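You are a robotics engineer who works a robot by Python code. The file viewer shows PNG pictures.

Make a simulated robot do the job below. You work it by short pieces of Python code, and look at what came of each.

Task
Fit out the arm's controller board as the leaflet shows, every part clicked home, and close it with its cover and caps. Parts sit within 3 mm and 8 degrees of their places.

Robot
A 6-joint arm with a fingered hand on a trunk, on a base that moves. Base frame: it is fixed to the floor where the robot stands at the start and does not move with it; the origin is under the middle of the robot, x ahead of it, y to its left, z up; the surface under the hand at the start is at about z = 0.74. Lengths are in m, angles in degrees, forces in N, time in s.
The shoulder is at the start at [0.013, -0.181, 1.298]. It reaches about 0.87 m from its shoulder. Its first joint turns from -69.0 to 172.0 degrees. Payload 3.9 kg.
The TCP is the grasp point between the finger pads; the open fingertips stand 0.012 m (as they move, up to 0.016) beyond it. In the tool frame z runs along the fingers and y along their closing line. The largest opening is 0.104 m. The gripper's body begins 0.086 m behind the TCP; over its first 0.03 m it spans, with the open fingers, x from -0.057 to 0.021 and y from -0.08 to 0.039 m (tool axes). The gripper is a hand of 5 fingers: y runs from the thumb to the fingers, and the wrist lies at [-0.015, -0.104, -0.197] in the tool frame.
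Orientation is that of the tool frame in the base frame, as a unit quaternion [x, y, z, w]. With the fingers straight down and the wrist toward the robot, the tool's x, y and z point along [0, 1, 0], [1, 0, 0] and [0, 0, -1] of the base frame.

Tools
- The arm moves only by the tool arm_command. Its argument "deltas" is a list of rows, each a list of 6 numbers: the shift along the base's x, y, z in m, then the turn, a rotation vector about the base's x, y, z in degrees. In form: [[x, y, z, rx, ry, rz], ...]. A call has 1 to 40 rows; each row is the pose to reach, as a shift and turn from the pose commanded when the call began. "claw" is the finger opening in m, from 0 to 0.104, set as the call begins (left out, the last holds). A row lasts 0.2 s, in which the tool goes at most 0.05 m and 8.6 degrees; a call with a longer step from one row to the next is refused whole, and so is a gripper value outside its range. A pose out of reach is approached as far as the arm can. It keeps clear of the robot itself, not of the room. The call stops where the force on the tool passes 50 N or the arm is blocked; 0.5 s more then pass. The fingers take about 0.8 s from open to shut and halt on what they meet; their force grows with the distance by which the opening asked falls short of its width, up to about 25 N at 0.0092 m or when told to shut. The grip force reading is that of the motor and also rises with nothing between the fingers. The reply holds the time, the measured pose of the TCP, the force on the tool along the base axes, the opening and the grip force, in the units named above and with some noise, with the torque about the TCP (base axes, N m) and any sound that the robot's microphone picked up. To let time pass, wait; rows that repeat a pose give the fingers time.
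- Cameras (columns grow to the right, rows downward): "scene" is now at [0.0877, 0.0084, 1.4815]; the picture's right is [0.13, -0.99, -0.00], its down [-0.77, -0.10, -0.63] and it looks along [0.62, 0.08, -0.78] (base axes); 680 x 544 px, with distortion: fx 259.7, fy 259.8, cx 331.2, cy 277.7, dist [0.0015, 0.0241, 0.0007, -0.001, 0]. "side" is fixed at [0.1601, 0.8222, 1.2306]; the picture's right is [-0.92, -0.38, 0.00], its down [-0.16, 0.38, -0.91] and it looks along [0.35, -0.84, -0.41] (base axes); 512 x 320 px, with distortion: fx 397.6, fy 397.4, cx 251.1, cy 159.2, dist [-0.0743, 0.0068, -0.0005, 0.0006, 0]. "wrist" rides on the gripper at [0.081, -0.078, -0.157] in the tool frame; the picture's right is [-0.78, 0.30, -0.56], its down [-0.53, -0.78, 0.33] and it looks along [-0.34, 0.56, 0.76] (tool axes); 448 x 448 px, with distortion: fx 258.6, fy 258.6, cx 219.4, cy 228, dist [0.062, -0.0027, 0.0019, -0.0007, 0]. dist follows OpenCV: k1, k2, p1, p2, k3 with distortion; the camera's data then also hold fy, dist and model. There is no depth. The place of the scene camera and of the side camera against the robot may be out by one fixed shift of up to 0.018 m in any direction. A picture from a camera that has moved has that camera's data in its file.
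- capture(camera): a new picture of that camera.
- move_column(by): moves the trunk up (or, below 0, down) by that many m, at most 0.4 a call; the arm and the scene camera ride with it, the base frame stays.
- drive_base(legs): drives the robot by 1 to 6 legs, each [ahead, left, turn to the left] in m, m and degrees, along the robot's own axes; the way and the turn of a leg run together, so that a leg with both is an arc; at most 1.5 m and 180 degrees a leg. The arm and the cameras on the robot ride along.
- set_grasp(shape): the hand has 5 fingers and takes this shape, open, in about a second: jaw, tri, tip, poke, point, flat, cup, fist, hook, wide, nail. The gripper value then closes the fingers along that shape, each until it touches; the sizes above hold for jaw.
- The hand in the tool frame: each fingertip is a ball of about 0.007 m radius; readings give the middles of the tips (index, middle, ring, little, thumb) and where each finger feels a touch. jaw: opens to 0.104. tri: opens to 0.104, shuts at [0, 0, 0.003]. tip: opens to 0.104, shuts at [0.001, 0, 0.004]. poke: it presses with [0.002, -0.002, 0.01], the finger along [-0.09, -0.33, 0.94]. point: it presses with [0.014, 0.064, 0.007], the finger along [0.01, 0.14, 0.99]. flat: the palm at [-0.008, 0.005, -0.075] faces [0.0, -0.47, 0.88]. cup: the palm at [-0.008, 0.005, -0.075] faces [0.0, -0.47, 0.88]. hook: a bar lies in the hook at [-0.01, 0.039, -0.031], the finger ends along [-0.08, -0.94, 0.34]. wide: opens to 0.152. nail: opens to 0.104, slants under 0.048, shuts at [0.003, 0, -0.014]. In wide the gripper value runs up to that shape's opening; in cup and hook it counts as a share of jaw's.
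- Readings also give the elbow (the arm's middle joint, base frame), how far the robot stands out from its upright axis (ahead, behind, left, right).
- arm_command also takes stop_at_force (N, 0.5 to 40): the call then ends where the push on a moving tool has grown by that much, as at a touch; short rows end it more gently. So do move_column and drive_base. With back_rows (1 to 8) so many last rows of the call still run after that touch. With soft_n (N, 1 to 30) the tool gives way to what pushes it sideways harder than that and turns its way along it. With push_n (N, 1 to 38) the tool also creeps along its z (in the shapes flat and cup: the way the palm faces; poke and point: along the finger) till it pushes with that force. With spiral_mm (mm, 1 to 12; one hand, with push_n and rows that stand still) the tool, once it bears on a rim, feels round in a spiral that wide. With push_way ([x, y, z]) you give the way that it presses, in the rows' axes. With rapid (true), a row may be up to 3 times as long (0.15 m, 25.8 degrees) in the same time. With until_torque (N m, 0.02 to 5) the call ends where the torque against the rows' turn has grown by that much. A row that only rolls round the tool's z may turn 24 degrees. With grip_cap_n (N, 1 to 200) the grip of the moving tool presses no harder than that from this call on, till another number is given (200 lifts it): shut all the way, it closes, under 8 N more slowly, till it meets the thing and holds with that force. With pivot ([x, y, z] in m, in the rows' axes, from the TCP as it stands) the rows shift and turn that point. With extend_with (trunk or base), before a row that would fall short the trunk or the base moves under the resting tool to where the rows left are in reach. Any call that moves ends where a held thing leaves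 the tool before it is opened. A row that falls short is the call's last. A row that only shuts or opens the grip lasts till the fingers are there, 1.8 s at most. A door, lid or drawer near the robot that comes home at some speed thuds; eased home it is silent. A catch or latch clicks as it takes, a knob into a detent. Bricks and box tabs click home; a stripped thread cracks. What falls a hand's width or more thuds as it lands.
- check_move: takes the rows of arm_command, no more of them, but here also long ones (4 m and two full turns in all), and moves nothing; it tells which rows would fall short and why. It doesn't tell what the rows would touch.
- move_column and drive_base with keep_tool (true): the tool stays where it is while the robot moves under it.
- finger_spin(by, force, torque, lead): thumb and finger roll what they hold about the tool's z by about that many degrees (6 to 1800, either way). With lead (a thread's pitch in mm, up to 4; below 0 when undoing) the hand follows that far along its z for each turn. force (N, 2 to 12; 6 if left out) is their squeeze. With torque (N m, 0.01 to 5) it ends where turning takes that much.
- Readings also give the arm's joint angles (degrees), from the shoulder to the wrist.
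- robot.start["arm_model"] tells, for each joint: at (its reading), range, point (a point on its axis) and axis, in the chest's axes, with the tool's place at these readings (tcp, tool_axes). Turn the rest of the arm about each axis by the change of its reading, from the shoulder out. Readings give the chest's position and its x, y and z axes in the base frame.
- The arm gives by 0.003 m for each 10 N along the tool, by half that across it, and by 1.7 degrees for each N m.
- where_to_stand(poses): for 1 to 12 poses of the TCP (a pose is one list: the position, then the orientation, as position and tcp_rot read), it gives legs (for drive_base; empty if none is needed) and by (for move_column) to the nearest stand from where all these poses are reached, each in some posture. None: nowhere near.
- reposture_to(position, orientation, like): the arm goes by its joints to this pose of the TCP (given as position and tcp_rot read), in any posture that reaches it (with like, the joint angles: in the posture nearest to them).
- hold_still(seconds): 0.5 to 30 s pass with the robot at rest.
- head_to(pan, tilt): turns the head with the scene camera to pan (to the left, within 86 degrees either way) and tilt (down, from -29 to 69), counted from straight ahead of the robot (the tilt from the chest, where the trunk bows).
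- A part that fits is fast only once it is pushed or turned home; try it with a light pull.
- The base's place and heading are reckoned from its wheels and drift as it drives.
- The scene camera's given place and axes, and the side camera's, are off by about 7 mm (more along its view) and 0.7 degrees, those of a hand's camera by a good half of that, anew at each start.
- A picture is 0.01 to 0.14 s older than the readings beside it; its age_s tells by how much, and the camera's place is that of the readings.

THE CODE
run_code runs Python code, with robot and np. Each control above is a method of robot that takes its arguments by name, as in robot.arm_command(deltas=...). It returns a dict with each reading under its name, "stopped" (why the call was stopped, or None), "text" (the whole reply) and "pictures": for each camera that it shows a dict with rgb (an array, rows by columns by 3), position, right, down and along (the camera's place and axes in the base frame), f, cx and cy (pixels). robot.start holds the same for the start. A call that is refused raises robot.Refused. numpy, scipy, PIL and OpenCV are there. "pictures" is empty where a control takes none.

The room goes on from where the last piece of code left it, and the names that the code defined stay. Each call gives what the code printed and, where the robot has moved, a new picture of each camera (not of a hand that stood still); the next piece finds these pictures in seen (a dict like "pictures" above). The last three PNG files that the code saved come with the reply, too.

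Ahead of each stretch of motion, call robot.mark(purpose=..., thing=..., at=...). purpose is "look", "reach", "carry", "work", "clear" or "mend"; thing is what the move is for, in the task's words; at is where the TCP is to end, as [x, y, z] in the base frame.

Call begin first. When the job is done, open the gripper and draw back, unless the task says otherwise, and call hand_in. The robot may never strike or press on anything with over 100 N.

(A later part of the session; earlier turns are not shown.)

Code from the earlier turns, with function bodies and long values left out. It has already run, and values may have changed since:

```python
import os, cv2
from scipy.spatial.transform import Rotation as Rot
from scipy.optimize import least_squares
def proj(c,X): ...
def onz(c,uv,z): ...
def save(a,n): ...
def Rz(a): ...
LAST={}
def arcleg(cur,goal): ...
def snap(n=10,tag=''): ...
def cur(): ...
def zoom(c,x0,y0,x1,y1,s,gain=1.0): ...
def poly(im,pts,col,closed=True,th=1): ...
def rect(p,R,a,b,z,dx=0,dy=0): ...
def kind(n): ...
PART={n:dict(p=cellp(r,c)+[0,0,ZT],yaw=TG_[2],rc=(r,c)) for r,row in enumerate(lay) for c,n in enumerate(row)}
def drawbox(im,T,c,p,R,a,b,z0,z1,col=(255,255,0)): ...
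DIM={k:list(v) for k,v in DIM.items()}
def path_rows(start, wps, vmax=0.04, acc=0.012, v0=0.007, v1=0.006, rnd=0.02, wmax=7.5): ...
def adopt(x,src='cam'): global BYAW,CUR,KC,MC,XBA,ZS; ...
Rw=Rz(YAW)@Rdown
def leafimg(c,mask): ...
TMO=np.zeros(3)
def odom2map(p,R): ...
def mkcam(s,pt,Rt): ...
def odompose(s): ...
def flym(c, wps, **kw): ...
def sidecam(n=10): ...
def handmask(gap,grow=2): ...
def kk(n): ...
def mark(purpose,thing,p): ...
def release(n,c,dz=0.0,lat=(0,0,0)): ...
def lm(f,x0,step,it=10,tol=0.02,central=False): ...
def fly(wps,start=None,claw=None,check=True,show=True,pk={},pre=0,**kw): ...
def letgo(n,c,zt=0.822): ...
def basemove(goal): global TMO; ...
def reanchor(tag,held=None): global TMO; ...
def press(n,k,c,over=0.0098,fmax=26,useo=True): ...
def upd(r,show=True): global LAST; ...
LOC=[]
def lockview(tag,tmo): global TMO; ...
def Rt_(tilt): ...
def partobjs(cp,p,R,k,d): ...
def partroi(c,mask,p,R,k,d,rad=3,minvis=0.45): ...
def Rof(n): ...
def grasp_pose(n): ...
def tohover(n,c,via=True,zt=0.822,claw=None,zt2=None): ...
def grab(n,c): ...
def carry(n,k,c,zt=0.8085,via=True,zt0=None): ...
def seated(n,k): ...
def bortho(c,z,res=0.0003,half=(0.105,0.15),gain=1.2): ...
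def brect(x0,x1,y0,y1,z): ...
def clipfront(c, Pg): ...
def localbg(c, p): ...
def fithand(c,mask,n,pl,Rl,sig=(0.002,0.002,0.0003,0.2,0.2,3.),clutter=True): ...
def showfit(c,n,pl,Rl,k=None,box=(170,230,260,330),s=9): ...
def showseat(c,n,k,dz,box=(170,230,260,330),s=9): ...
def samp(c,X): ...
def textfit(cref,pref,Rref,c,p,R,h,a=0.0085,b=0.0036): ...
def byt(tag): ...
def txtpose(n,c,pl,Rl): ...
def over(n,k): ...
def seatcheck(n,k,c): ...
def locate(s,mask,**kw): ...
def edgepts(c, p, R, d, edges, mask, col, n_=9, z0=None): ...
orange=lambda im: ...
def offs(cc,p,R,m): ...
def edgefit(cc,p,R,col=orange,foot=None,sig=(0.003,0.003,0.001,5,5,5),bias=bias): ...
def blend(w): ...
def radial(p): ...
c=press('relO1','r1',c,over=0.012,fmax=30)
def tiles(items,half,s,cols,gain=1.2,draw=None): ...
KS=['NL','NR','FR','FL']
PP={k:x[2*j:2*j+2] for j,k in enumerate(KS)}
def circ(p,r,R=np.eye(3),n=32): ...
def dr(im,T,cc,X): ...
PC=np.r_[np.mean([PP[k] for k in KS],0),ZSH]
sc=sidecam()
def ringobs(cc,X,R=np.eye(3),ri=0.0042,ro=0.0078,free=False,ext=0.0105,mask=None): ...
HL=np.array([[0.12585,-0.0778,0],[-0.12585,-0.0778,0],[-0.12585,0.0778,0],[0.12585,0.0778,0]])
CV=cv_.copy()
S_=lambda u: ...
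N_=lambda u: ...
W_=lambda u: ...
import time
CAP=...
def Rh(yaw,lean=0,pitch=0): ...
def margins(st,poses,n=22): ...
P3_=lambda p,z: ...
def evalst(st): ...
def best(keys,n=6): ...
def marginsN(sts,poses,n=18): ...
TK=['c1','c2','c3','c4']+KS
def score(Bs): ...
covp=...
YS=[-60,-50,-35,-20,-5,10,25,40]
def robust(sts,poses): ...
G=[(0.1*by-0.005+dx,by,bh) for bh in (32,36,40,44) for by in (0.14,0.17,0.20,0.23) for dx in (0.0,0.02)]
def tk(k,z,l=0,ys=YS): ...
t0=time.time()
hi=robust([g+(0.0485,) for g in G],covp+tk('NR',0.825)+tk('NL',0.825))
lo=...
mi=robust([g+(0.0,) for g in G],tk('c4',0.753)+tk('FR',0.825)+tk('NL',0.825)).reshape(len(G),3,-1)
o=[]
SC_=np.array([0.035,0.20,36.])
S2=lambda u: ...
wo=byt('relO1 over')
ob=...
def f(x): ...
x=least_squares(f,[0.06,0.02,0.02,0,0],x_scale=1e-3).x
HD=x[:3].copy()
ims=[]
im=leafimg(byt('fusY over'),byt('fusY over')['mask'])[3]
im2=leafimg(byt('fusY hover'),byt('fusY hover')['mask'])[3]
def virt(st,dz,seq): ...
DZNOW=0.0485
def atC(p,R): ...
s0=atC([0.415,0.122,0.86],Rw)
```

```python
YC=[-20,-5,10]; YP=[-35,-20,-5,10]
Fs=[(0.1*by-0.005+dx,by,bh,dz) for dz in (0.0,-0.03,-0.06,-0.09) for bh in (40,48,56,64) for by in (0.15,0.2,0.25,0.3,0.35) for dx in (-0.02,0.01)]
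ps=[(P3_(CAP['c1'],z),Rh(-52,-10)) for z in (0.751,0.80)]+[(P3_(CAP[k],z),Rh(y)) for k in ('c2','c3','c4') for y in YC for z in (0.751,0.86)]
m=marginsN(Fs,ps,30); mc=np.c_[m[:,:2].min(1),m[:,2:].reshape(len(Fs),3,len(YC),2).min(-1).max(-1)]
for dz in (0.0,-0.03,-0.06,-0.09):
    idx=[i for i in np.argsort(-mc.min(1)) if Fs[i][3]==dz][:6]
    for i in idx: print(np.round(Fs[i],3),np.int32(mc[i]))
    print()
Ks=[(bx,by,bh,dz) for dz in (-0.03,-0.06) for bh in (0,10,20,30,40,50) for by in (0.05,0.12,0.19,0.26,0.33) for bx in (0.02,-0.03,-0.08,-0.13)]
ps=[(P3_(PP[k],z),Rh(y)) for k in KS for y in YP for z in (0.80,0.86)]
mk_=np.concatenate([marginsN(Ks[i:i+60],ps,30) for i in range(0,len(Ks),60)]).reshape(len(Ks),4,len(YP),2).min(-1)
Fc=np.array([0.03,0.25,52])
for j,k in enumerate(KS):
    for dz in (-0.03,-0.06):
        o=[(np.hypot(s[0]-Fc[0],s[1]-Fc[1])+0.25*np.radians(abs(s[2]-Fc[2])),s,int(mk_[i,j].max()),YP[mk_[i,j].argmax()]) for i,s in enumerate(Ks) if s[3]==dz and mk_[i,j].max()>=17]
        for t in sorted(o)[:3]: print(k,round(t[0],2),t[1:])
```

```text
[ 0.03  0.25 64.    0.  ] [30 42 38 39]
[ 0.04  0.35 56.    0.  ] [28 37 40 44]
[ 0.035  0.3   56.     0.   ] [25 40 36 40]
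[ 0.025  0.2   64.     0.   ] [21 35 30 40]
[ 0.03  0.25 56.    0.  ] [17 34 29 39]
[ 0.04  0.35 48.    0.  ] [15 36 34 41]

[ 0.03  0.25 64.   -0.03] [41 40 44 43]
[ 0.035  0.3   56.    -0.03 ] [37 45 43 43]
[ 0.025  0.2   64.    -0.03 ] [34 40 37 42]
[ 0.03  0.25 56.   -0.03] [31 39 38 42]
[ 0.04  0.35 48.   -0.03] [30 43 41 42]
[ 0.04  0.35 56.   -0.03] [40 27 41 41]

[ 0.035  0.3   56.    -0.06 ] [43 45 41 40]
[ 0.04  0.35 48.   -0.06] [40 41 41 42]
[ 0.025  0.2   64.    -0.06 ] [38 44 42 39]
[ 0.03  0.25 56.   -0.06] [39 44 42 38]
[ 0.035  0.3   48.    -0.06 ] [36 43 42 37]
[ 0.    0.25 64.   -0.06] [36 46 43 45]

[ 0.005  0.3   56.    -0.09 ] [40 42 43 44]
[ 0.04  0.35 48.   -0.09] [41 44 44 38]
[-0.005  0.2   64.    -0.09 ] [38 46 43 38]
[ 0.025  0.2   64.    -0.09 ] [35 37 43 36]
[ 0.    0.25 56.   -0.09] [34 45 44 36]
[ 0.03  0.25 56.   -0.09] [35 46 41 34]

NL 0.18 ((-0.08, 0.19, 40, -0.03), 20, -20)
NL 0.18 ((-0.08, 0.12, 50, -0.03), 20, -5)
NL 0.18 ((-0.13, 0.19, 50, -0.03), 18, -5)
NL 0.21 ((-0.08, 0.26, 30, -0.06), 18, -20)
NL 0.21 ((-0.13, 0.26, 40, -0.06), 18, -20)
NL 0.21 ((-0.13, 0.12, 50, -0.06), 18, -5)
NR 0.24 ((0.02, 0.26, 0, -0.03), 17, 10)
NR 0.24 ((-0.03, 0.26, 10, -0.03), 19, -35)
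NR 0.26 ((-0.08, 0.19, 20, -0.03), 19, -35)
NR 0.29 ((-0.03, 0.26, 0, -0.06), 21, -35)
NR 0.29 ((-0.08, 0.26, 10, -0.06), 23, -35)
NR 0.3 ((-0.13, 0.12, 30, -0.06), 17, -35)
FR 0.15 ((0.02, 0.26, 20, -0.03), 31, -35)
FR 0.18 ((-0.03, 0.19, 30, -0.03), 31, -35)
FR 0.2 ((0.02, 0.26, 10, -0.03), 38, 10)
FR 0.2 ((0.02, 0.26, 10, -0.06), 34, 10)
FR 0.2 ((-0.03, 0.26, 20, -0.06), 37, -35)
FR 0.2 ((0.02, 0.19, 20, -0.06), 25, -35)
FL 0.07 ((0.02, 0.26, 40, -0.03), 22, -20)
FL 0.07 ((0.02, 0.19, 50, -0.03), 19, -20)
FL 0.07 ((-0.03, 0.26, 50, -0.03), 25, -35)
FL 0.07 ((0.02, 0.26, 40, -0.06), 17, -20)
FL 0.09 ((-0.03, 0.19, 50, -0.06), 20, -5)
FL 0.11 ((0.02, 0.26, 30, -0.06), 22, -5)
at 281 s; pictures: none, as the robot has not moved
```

```python
HS_=[0,8,16,24,32,40,48,56,64,72,80]
psc=[(P3_(CAP['c1'],z),Rh(-52,-10)) for z in (0.751,0.80)]+[(P3_(CAP[k],z),Rh(y)) for k in ('c2','c3','c4') for y in YC for z in (0.751,0.86)]
psp=[(P3_(PP[k],z),Rh(y)) for k in KS for y in YP for z in (0.80,0.86)]
for bx,by in ((0.02,0.22),(0.025,0.27),(0.03,0.32),(0.0,0.27)):
    for dz in (0.0485,0.0):
        m=marginsN([(bx,by,h,dz) for h in HS_],psc+psp+covp,30)
        T_=np.c_[m[:,:2].min(1),m[:,2:20].reshape(len(HS_),3,3,2).min(-1).max(-1),m[:,20:52].reshape(len(HS_),4,4,2).min(-1).max(-1),m[:,52:].min(1)]
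        print(bx,by,dz,'  heading',HS_)
        for j,k in enumerate(TK+['cov']): print('   ',k.ljust(3),' '.join('%3d'%v if v>-20 else '  .' for v in T_[:,j]))
```

```text
0.02 0.22 0.0485   heading [0, 8, 16, 24, 32, 40, 48, 56, 64, 72, 80]
    c1    .   .   .   .   .   .   .   .   .   .   .
    c2    .   .   .   .   .   .   .   .  16  21  -6
    c3    .   .   .   .   .   .   .   .   .  16  24
    c4    .   .   .   .   .   .  15  26  35  38  40
    NL    .   .   .   .  -7  17  17  17  17  14   5
    NR   27  25  23  16   0 -16   .   .   .   .   .
    FR   39  40  45  40  24   .   .   .   .   .   .
    FL    .   .   3  27  36  36  33  28  18   .   .
    cov   .   .  -3  21  24  13 -11   .   .   .   .
0.02 0.22 0.0   heading [0, 8, 16, 24, 32, 40, 48, 56, 64, 72, 80]
    c1    .   .   .   .   .   .   .   .  20  31  22
    c2    .   .   .   .   .   .  21  31  35   .   .
    c3    .   .   .   .   .   .   .  19  29  37  32
    c4    .   .   .   .   .  24  35  39  39  44   .
    NL    .   .   .   . -13   8   8  11   7   5   0
    NR   21  17  13   .   .   .   .   .   .   .   .
    FR   41  41  37  32   .   .   .   .   .   .   .
    FL    .   .   3  28  32  27  24  18   .   .   .
    cov   .   .  -6  17  15   .   .   .   .   .   .
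0.025 0.27 0.0485   heading [0, 8, 16, 24, 32, 40, 48, 56, 64, 72, 80]
    c1    .   .   .   .   .   .   .   .   .   .   3
    c2    .   .   .   .   .   .   .  14  20  26   .
    c3    .   .   .   .   .   .   .   .  17  25  29
    c4    .   .   .   .   .  15  25  35  38  41  15
    NL    .   . -19   9  16  17  19  16  11   2  -4
    NR   30  26  19  -4   .   .   .   .   .   .   .
    FR   41  43  45  36   .   .   .   .   .   .   .
    FL    .   2  26  35  36  34  30  22   .   .   .
    cov   .  -8  16  26  15   .   .   .   .   .   .
0.025 0.27 0.0   heading [0, 8, 16, 24, 32, 40, 48, 56, 64, 72, 80]
    c1    .   .   .   .   .   .   .  14  28  35   8
    c2    .   .   .   .   .  13  27  33  40   .   .
    c3    .   .   .   .   .   .  18  29  37  41   .
    c4    .   .   .   .  24  34  40  39  42  36   .
    NL    .   .   .   7   9  10  10   7   4  -3 -12
    NR   21  18   .   .   .   .   .   .   .   .   .
    FR   48  42  38   .   .   .   .   .   .   .   .
    FL    .   1  27  32  31  25  21   .   .   .   .
    cov   . -11  16  18   .   .   .   .   .   .   .
0.03 0.32 0.0485   heading [0, 8, 16, 24, 32, 40, 48, 56, 64, 72, 80]
    c1    .   .   .   .   .   .   .   .   .   .   .
    c2    .   .   .   .   .   .   .  17  26   .   .
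    c3    .   .   .   .   .   .   .  16  24  30   .
    c4    .   .   .   .  13  24  32  40  41  29   .
    NL    .  -2  19  18  19  18  16   8   0  -7 -13
    NR   32  27   .   .   .   .   .   .   .   .   .
    FR   40  41  40  26   .   .   .   .   .   .   .
    FL    3  26  34  38  36  32  26   .   .   .   .
    cov -11  12  25  21   .   .   .   .   .   .   .
0.03 0.32 0.0   heading [0, 8, 16, 24, 32, 40, 48, 56, 64, 72, 80]
    c1    .   .   .   .   .   .  -3  21  31  21  -1
    c2    .   .   .   .   .  23  30  38   .   .   .
    c3    .   .   .   .   .  13  28  35  41   .   .
    c4    .   .   .  22  31  36  41  42  36   .   .
    NL    .  -5  10   9  12   9   6   2  -8 -17   .
    NR   26   .   .   .   .   .   .   .   .   .   .
    FR   46  45  41   .   .   .   .   .   .   .   .
    FL    2  26  34  33  27  25   .   .   .   .   .
    cov -15  12  18   .   .   .   .   .   .   .   .
0.0 0.27 0.0485   heading [0, 8, 16, 24, 32, 40, 48, 56, 64, 72, 80]
    c1    .   .   .   .   .   .   .   .   .   .   .
    c2    .   .   .   .   .   .   .   .   .  12   0
    c3    .   .   .   .   .   .   .   .   .   7  18
    c4    .   .   .   .   .   .  16  25  33  38  23
    NL    .   . -10  18  21  21  20  17  11   1  -6
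    NR   33  29  25   2   .   .   .   .   .   .   .
    FR   41  42  44  43  14   .   .   .   .   .   .
    FL  -13   9  27  36  40  38  33  24   .   .   .
    cov   .   0  21  29  20   .   .   .   .   .   .
0.0 0.27 0.0   heading [0, 8, 16, 24, 32, 40, 48, 56, 64, 72, 80]
    c1    .   .   .   .   .   .   .   .   .  16   .
    c2    .   .   .   .   .   .   2  24  30   .   .
    c3    .   .   .   .   .   .   .  15  26  32   .
    c4    .   .   .   .  -4  26  34  42  43  41   .
    NL    .   . -15  12  12  15  11   7   5  -8 -19
    NR   25  21   .   .   .   .   .   .   .   .   .
    FR   46  47  43  33   .   .   .   .   .   .   .
    FL  -16   9  28  36  32  29  24   .   .   .   .
    cov   .  -2  20  21   .   .   .   .   .   .   .
at 281 s; pictures: none, as the robot has not moved
```

```python
SC_=np.array([0.025,0.27,24.]); b=np.array(LAST['robot x, y, heading'])
def atB(p,R):
    Q=Rz(b[2]-SC_[2]); return Q@(np.array(p)-[SC_[0],SC_[1],0])+[b[0],b[1],0],Q@R
RC=Rh(CV[3]+90); pe,Re=atB(P3_(CV,0.858),RC); print(pe)
leg=arcleg(b,SC_); print(leg)
for t in np.linspace(0,1,6):
    th=np.radians(leg[2])*t; M=np.array([[np.sin(th),-(1-np.cos(th))],[1-np.cos(th),np.sin(th)]])/np.radians(leg[2]); pb=b[:2]+Rz(b[2])[:2,:2]@M@leg[:2]
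    print(np.round(pb,3),'gap to table edge %.3f'%(0.305+0.085*pb[1]-pb[0]-0.284),'hand',np.round(pb+(Rz(leg[2]*t)@(pe-[b[0],b[1],0]))[:2],3))
p=c['pt']; w=[([p[0],p[1],0.850],c['Rt']),(pe,Re)]
rows=path_rows((c['pt'],c['Rt']),w,rnd=0.012); print(len(rows),robot.check_move(deltas=rows)['text'][:200])
for r_ in rows[:9]: print(np.round(r_,3))
print('cover',virt(SC_,0.0485,[(P3_(CV,0.858),RC),(P3_(CV,0.755),RC),(P3_(CV,0.85),RC),(P3_((PC[:2]+CV[:2])/2,0.86),Rh(39)),(P3_(PC,0.85),Rh(-5.8)),(P3_(PC,0.812),Rh(-5.8))])[:100])
```

```text
[0.2912 0.0982 0.858 ]
[0.38691249015136703, 0.2667401696365895, -34.0]
[-0.09  -0.178] gap to table edge 0.096 hand [0.291 0.098]
[-0.089 -0.085] gap to table edge 0.103 hand [0.323 0.145]
[-0.077  0.009] gap to table edge 0.098 hand [0.359 0.188]
[-0.053  0.1  ] gap to table edge 0.083 hand [0.401 0.226]
[-0.019  0.187] gap to table edge 0.056 hand [0.447 0.259]
[0.025 0.27 ] gap to table edge 0.019 hand [0.496 0.286]
22 every row is in reach
fingertips at the last pose, as now bent (base frame): [[0.285, 0.109, 0.853], [0.299, 0.101, 0.916], [0.315, 0.107, 0.923], [0.327, 0.111, 0.927], [0.298, 0.084, 0.855]]
[0.    0.    0.007 0.    0.    0.   ]
[0.    0.    0.025 0.    0.    0.   ]
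[-0.    -0.     0.056  0.     0.     0.   ]
[-0.007 -0.001  0.066 -0.006  0.061  5.744]
[-0.013 -0.002  0.067 -0.014  0.138 13.051]
[-0.02  -0.004  0.067 -0.022  0.215 20.357]
[-0.027 -0.005  0.068 -0.03   0.292 27.664]
[-0.035 -0.006  0.068 -0.038  0.369 34.971]
[-0.042 -0.008  0.069 -0.045  0.446 42.278]
cover every row is in reach
fingertips at the last pose, as now bent (base frame): [[0.411, -0.135, 0.809]
at 281 s; pictures: scene, wrist, side
```

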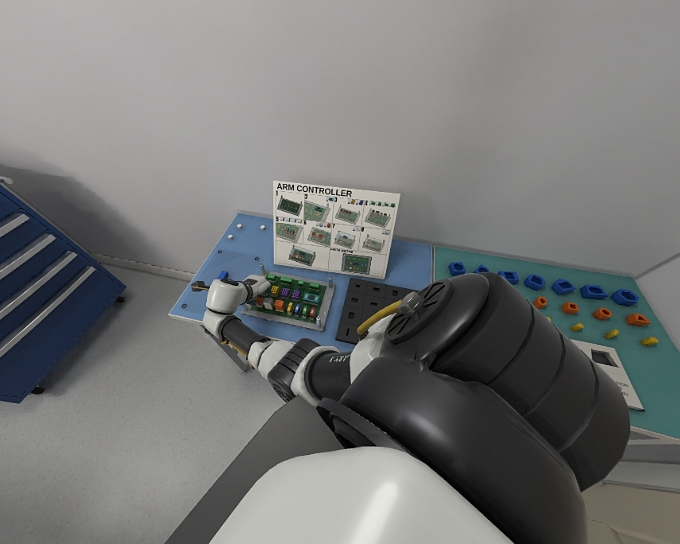

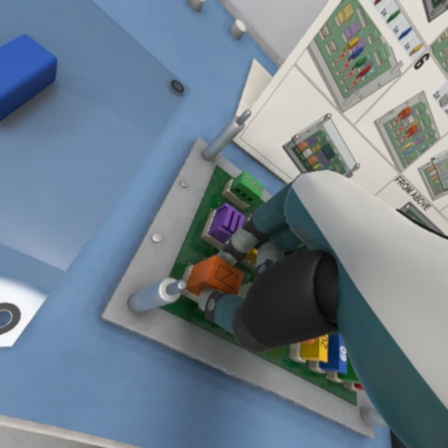

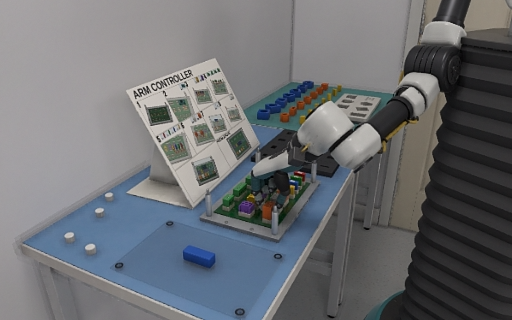

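```python
letgo('relO1',c)
mark('reach','cover',P3_(CV,0.757))
flym(c,w,pk=dict(rnd=0.012,wmax=8.0))
r=basemove(SC_)
```

```text
t 287.1 [0.2904, 0.0983, 0.8576] F [0.4, 0.4, -0.2] gap 0.0307 0.1
t 290.3 [0.4962, 0.291, 0.8573] F [-0.3, -1.2, 0.4] gap 0.0307 0.1
 base [0.0247, 0.2675, 25.5]
at 290 s; pictures: scene, wrist, side
```

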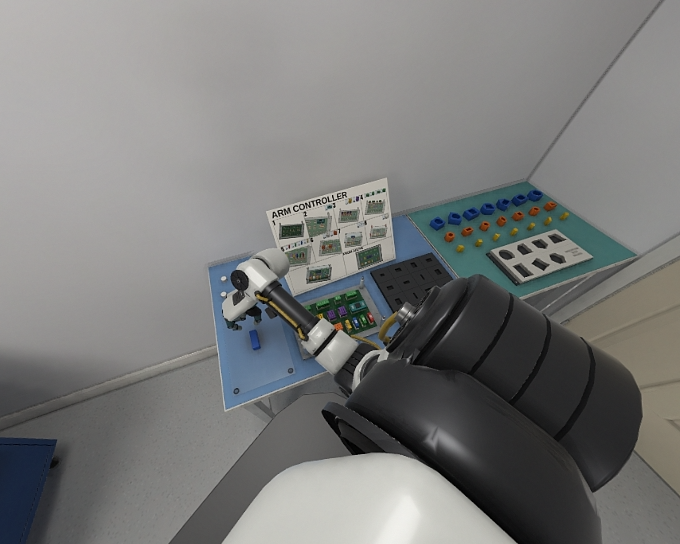

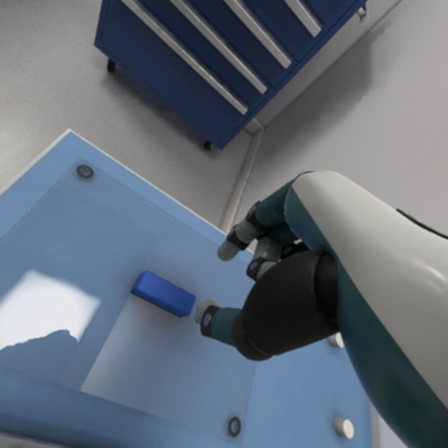

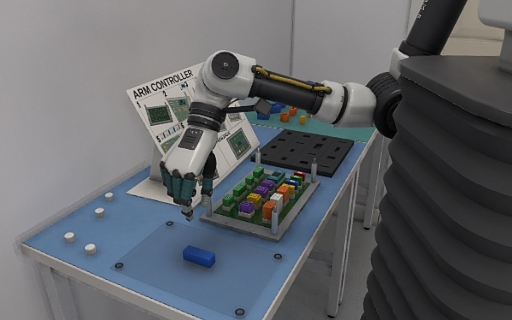

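```python
def ringset(cc,p,R,mask,js=range(4),verbose=False):
    ob=[]
    for j in js:
        X=p+R@HL[j]; u=proj(cc,X)
        if not(3<u[0]<444 and 3<u[1]<444) or (X-cc['position'])@cc['along']<0.03 or mask[int(u[1]),int(u[0])]: continue
        o=ringobs(cc,X,R,ri=0.0046,ro=0.008,mask=mask)
        if o is not None and o[3][2]<o[3][1]-20:
            ob.append((j,o[0]))
            if verbose: print('  ring',j,np.round(o[0],1),np.round(o[1]*1000,2),round(o[2],1))
    return ob
def locpts(s,obs,free=True):
    p0_,R0_=odom2map(*odompose(s)); mk=lambda d:mkcam(s,p0_+d[:3],Rot.from_rotvec(d[3:]).as_matrix()@R0_)
    W=np.array([0.02,0.02,0.001,0.002,0.002,0.04]) if free else np.array([0.0012,0.0012,0.001,0.002,0.002,0.003])
    X=np.array([o[0] for o in obs]); U=np.array([o[1] for o in obs]); sg=np.array([o[2] for o in obs])[:,None]
    d=least_squares(lambda d:np.r_[((proj(mk(d),X)-U)/sg).ravel(),d/W],np.zeros(6),x_scale=0.001,loss='soft_l1').x; cc=mk(d); cc['d']=d
    print(' loc',s['tag'],'tcp',np.round(cc['pt'],4),'corr',np.round(d[:3]*1000,1),np.round(np.degrees(d[3:]),2),'res',np.round(np.linalg.norm(proj(cc,X)-U,axis=1),2)); return cc
def anchor(cc,s):
    global TMO
    po,Ro=odompose(s); a=np.degrees(Rot.from_matrix(cc['Rt']@Ro.T).as_rotvec()[2]); t_=cc['pt']-Rz(a)@po; TMO=np.array([t_[0],t_[1],a]); print(' TMO',np.round(TMO,4))
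s=snap(14,'cov hover'); RCV=Rz(CV[3]); m=handmask(LAST['finger_gap'])
c=locpts(s,[(CV[:3]+RCV@HL[2],(85,171),1.5),(CV[:3]+RCV@HL[0],(234,426),1.5)])
ob=ringset(c,CV[:3],RCV,m,verbose=True); c=locpts(s,[(CV[:3]+RCV@HL[j],u,0.25) for j,u in ob]); LOC.append(c)
im,T=zoom(c,60,150,380,448,4,1.1); drawbox(im,T,c,CV[:3],RCV,HD[0],HD[1],0,HD[2],(255,255,0))
for k in CAP:
    for z in (0.742,0.756): poly(im,T(proj(c,circ(P3_(CAP[k],z),0.009))),(255,0,0))
save(im,'a.png')
sc=sidecam(14); sc['tag']='side'; im,T=zoom(sc,195,145,325,245,10,1.2)
for n,P_ in PART.items(): d=DIM[kind(n)]; poly(im,T(proj(sc,rect(P_['p'],Rz(BYAW),d[0],d[1],d[2]))),(255,255,255))
save(im,'b.png')
```

```text
loc cov hover tcp [0.4949 0.282  0.857 ] corr [-2.1 -7.2  0. ] [ 0.    0.   -1.11] res [0.07 0.09]
  ring 0 [233.9 426.2] [-0.01 -0.14] 6.6
  ring 2 [ 84.7 171.5] [ 0.07 -0.79] 7.4
 loc cov hover tcp [0.4948 0.2824 0.8574] corr [-2.2 -6.8  0.3] [-0.   -0.   -1.21] res [0.02 0.02]
at 290 s; pictures: a.png, b.png
```

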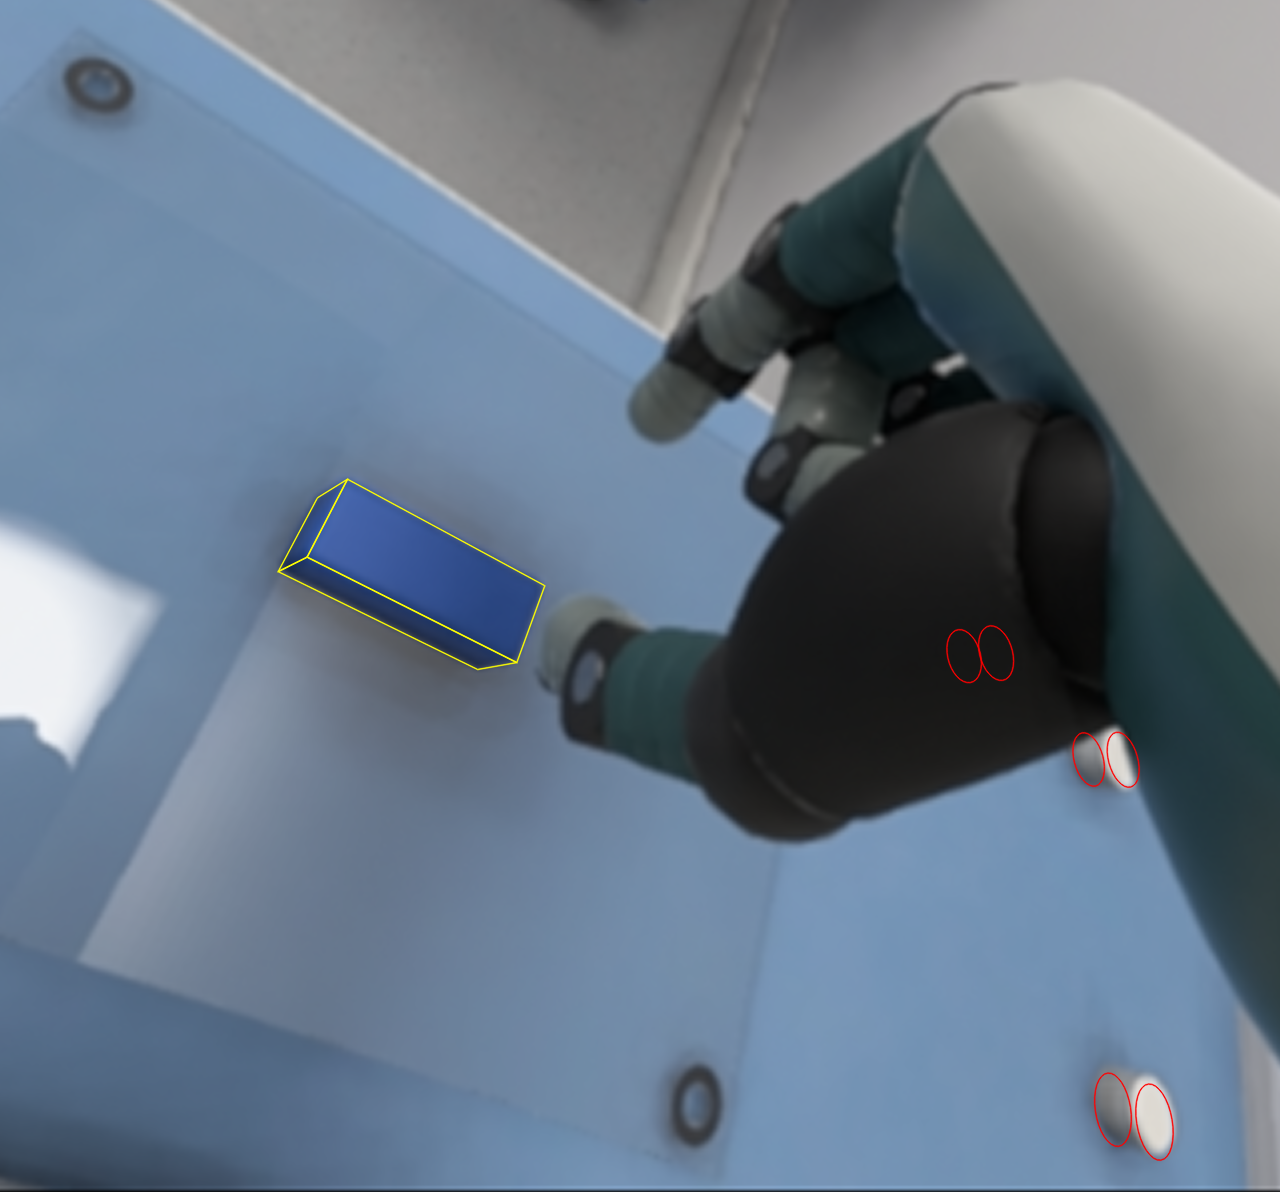

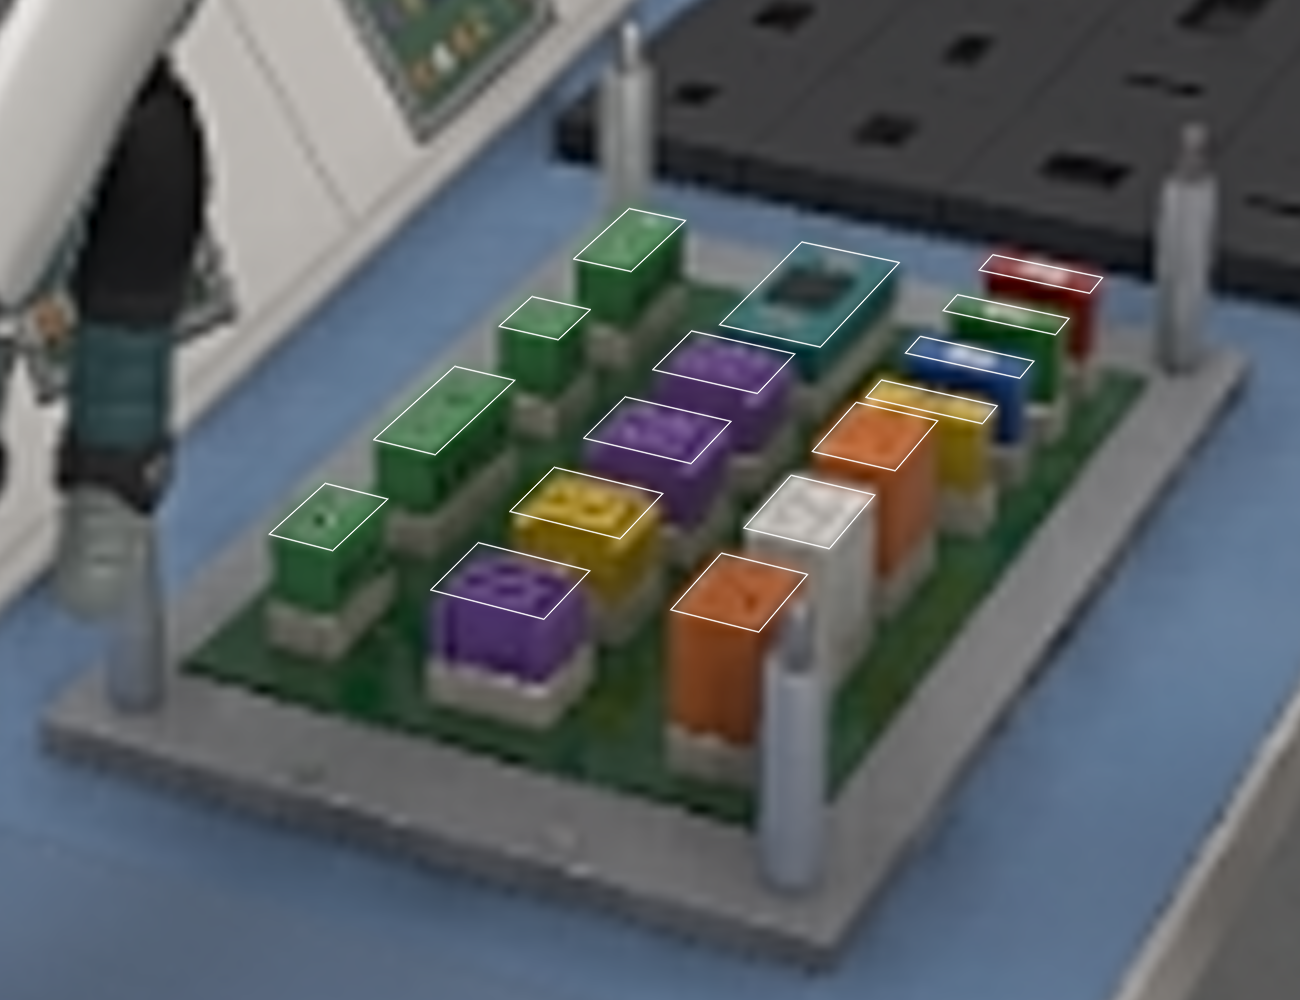

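```python
anchor(c,s)
r=upd(robot.set_grasp(shape='tri')); print(r['fingertips'])
```

```text
TMO [-0.0075  0.0021 -1.2227]
t 291.2 [0.4963, 0.2932, 0.8569] F [-0.2, 0.4, -0.3] gap 0.102 0.2
[[0.0074, 0.0588, 0.0027], [-0.0096, 0.0549, 0.005], [-0.0252, -0.0067, -0.056], [-0.0356, -0.0077, -0.0616], [0.0002, -0.0582, 0.0018]]
at 291 s; pictures: scene, wrist, side
```

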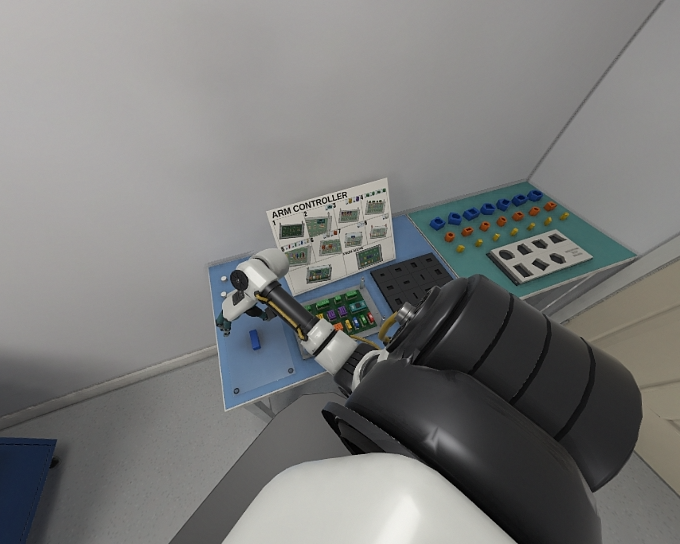

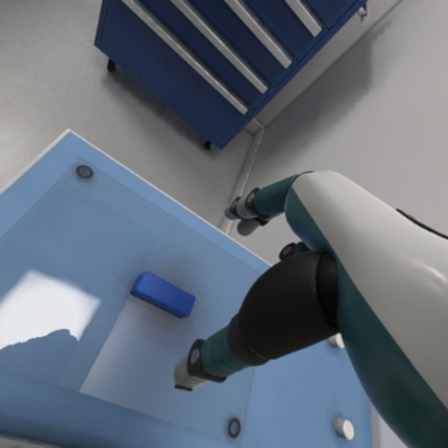

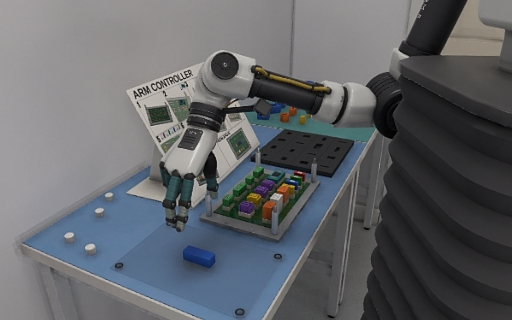

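```python
s=snap(10,'cov hover2'); ob=ringset(c,CV[:3],RCV,m); c=locpts(s,[(CV[:3]+RCV@HL[j],u,0.25) for j,u in ringset(mkcam(s,*odom2map(*odompose(s))),CV[:3],RCV,m)],free=False)
g=P3_(CV,0.7625)-RC@[-0.0005,0,0]; mark('reach','cover',g)
flym(c,[(g+[0,0,0.03],RC),(g,RC)],claw=0.036,pk=dict(v0=0.006,acc=0.006,v1=0.003,vmax=0.025))
print(LAST['fingertips'])
s=snap(14,'cov at'); c0=mkcam(s,*odom2map(*odompose(s))); ob=ringset(c0,CV[:3],RCV,m,verbose=True)
im,T=zoom(c0,0,100,380,448,3,1.1); drawbox(im,T,c0,CV[:3],RCV,HD[0],HD[1],0,HD[2],(255,255,0)); save(im,'a.png'); print(c0['pt']-g)
```

```text
loc cov hover2 tcp [0.495  0.2835 0.8571] corr [ 0.2 -1.5  0.4] [-0.02 -0.01 -0.05] res [0.04 0.01]
t 293.3 [0.4969, 0.3005, 0.7739] F [-5.1, 3.0, 20.5] gap 0.0354 0.0 touch: [-, [-0.0115, 0.0164, 0.0075], -, -, -]
[[0.0081, 0.0251, 0.0042], [-0.0095, 0.0201, 0.0005], [-0.0252, -0.0073, -0.0549], [-0.0356, -0.0077, -0.0616], [0.0001, -0.0263, 0.0029]]
[0.0009 0.0058 0.0108]
at 293 s; pictures: scene, wrist, side, a.png
```

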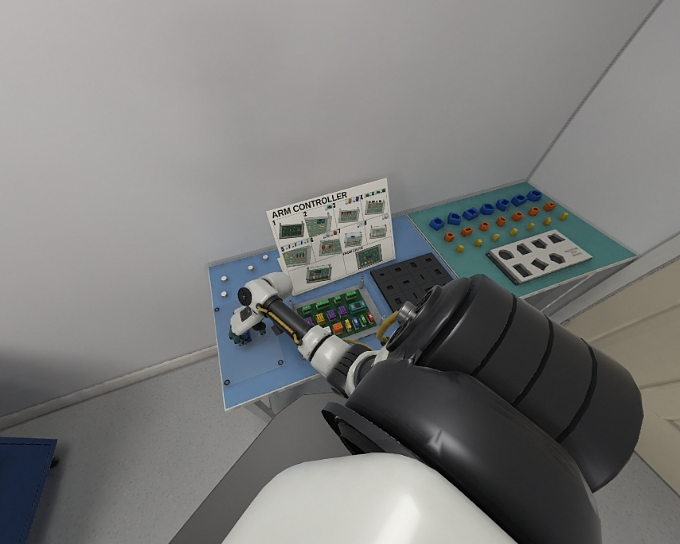

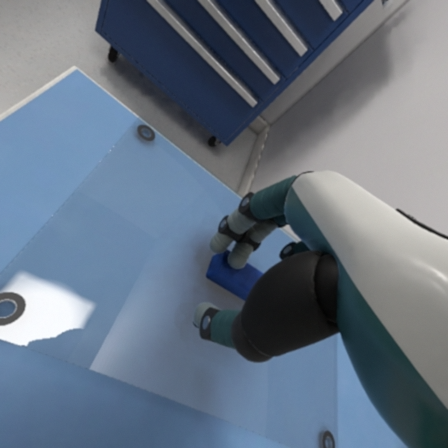

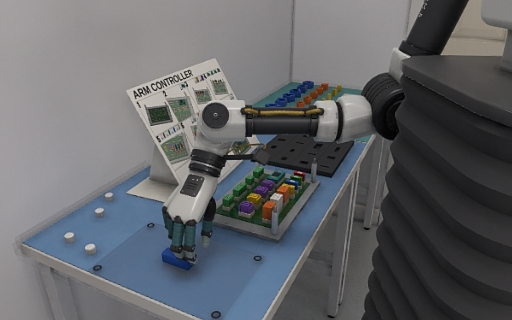

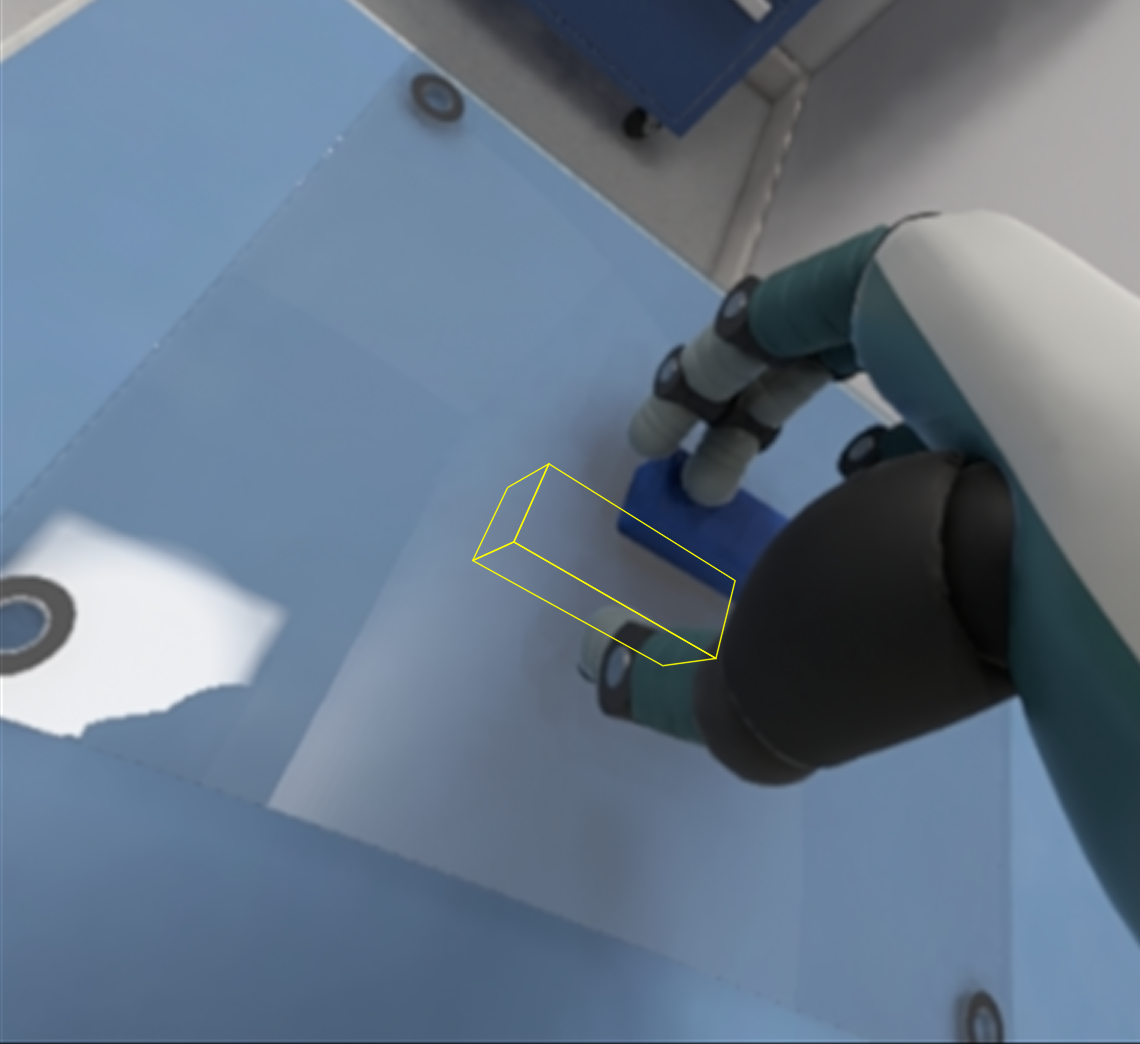

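```python
print(LAST['text'])
print(np.round(path_rows((Rz(-TMO[2])@c['pt'],Rz(-TMO[2])@c['Rt']),[(Rz(-TMO[2])@p_,Rz(-TMO[2])@RC) for p_ in (g+[0,0,0.03],g)],v0=0.006,acc=0.006,v1=0.003,vmax=0.025),4))
c0['tag']='cov at'
for u in ((7,308),(146,133),(328,441)): print(np.round(onz(c0,np.array(u,float),0.7462),4))
sc2=sidecam(14); sc2['tag']='side'
for u in ((258,258),(216,315),(98,268),(152,226)): print('side',np.round(onz(sc2,np.array(u,float),0.7462),4))
print([np.round(CV[:3]+RCV@HL[j],4) for j in range(4)])
im,T=zoom(sc2,60,150,320,320,5,1.2); im2,T=zoom(sc,60,150,320,320,5,1.2); save(np.vstack([im2,im]),'a.png')
```

```text
t: 293.3
position: [0.4969, 0.3005, 0.7739]
tcp_rot: [0.037, 0.999, 0.012, 0.007]
force: [-5.1, 3.0, 20.5]
wrist_torque: [0.35, -0.23, 0.05]
finger_gap: 0.0354
gripper_force: 0.0
shape: tri
fingertips: [[0.0081, 0.0251, 0.0042], [-0.0095, 0.0201, 0.0005], [-0.0252, -0.0073, -0.0549], [-0.0356, -0.0077, -0.0616], [0.0001, -0.0263, 0.0029]]
touch: [-, [-0.0115, 0.0164, 0.0075], -, -, -]
joint angles: [9.9, 5.8, 0.0, 81.1, 40.0, -73.0, -66.4]
elbow: [0.2041, 0.1163, 1.0278]
joints allow a turn about the tool's z of: [30.0, -70.0]
trunk travel left (down, up): [-0.449, 0.008]
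robot x, y, heading: [0.0245, 0.2675, 25.5]
stands out: [0.504, 0.32, 0.291, 0.327]
chest position: [-0.004, 0.2534, 1.3454]
chest axes: [[0.9038, 0.428, 0.0015], [-0.428, 0.9038, 0.001], [-0.0009, -0.0015, 1.0]]
head pan, tilt: [-50.0, 54.1]
[[ 0.      0.0002 -0.0053  0.005  -0.0075  0.0328]
 [ 0.0001  0.0006 -0.0158  0.0151 -0.0226  0.0984]
 [ 0.0002  0.0012 -0.0315  0.0303 -0.0451  0.1969]
 [ 0.0004  0.0021 -0.0525  0.0505 -0.0754  0.3288]
 [ 0.0004  0.0025 -0.0709  0.062  -0.0925  0.4034]
 [ 0.0004  0.0025 -0.0841  0.062  -0.0925  0.4034]
 [ 0.0004  0.0025 -0.092   0.062  -0.0925  0.4034]
 [ 0.0004  0.0025 -0.0946  0.062  -0.0925  0.4034]]
[0.3977 0.2417 0.7462]
[0.4113 0.3969 0.7462]
[0.6482 0.2195 0.7462]
side [0.3956 0.2392 0.7462]
side [0.4103 0.3961 0.7462]
side [0.6604 0.3724 0.7462]
side [0.6431 0.2187 0.7462]
[array([0.6133, 0.1957, 0.7462]), array([0.3629, 0.2215, 0.7462]), array([0.3788, 0.3763, 0.7462]), array([0.6292, 0.3505, 0.7462])]
at 293 s; pictures: a.png
```

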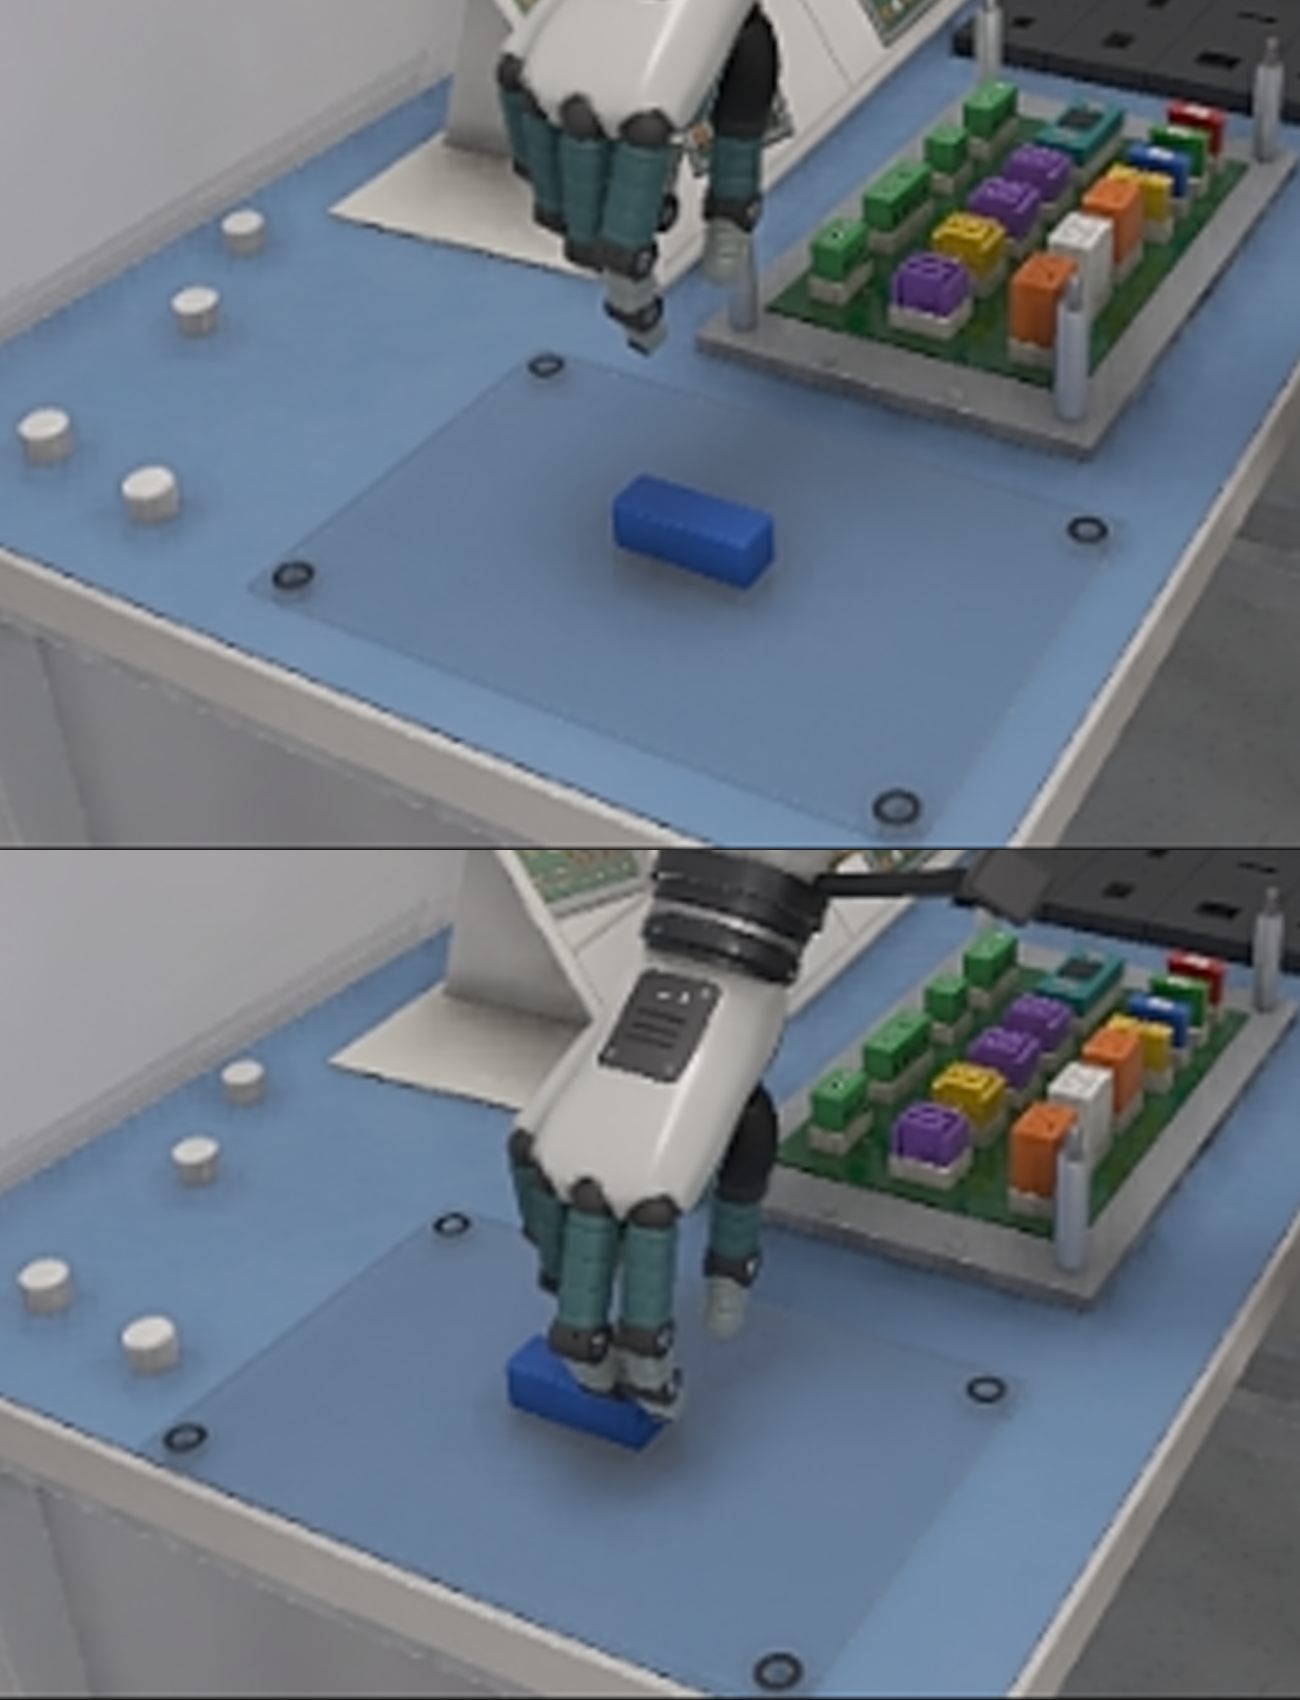

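```python
def fitcov(views,x0):
    x=np.array(x0,float)
    for it_ in range(2):
        ob=[(cc,j,u) for cc,mk_ in views for j,u in ringset(cc,x[:3],Rz(x[3]),mk_)]
        f=lambda y:np.concatenate([(proj(cc,np.r_[y[:2],x[2]]+Rz(y[2])@HL[j])-u) for cc,j,u in ob]); y=least_squares(f,x[[0,1,3]],x_scale=[1e-3,1e-3,1],loss='soft_l1',f_scale=0.3).x; x[[0,1,3]]=y
    print(' cover',np.round(x,4),[j for _,j,_ in ob],np.round(f(y),2)); return x
CV0=CV.copy(); CV=fitcov([(c0,m)],[0.5298,0.3072,0.7462,-5.2]); RCV=Rz(CV[3]); RC=Rh(CV[3]+90)
gold=g.copy(); g=P3_(CV,0.7625)-RC@[-0.0005,0,0]; mark('mend','cover',g)
cmd=dict(pt=gold,Rt=Rh(CV0[3]+90))
flym(cmd,[(gold+[0,0,0.029],cmd['Rt']),(g+[0,0,0.027],RC)],claw=0.042,pk=dict(v0=0.008,acc=0.005,v1=0.004,vmax=0.018,rnd=0.008))
s=snap(14,'cov hover3'); c=mkcam(s,*odom2map(*odompose(s))); print(LAST['fingertips'])
CV1=fitcov([(c,m)],CV); print(np.round((g-c['pt'])*1000,1))
im,T=zoom(c,0,100,380,448,3,1.1); drawbox(im,T,c,CV1[:3],Rz(CV1[3]),HD[0],HD[1],0,HD[2],(255,255,0)); save(im,'a.png')
```

```text
cover [ 0.5291  0.3071  0.7462 -5.3414] [0, 1, 2] [-0.77 -0.01  0.12 -0.04 -0.24  0.54]
t 295.2 [0.5284, 0.3176, 0.7907] F [0.3, -0.2, 0.5] gap 0.0422 0.0
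[[0.0088, 0.028, 0.0036], [-0.0083, 0.028, 0.0041], [-0.0252, -0.0073, -0.0549], [-0.0356, -0.0077, -0.0616], [0.0001, -0.0294, 0.0035]]
 cover [ 0.5287  0.3076  0.7462 -5.6597] [2] [0. 0.]
[  0.2  -1.6 -28.4]
at 295 s; pictures: scene, wrist, side, a.png
```

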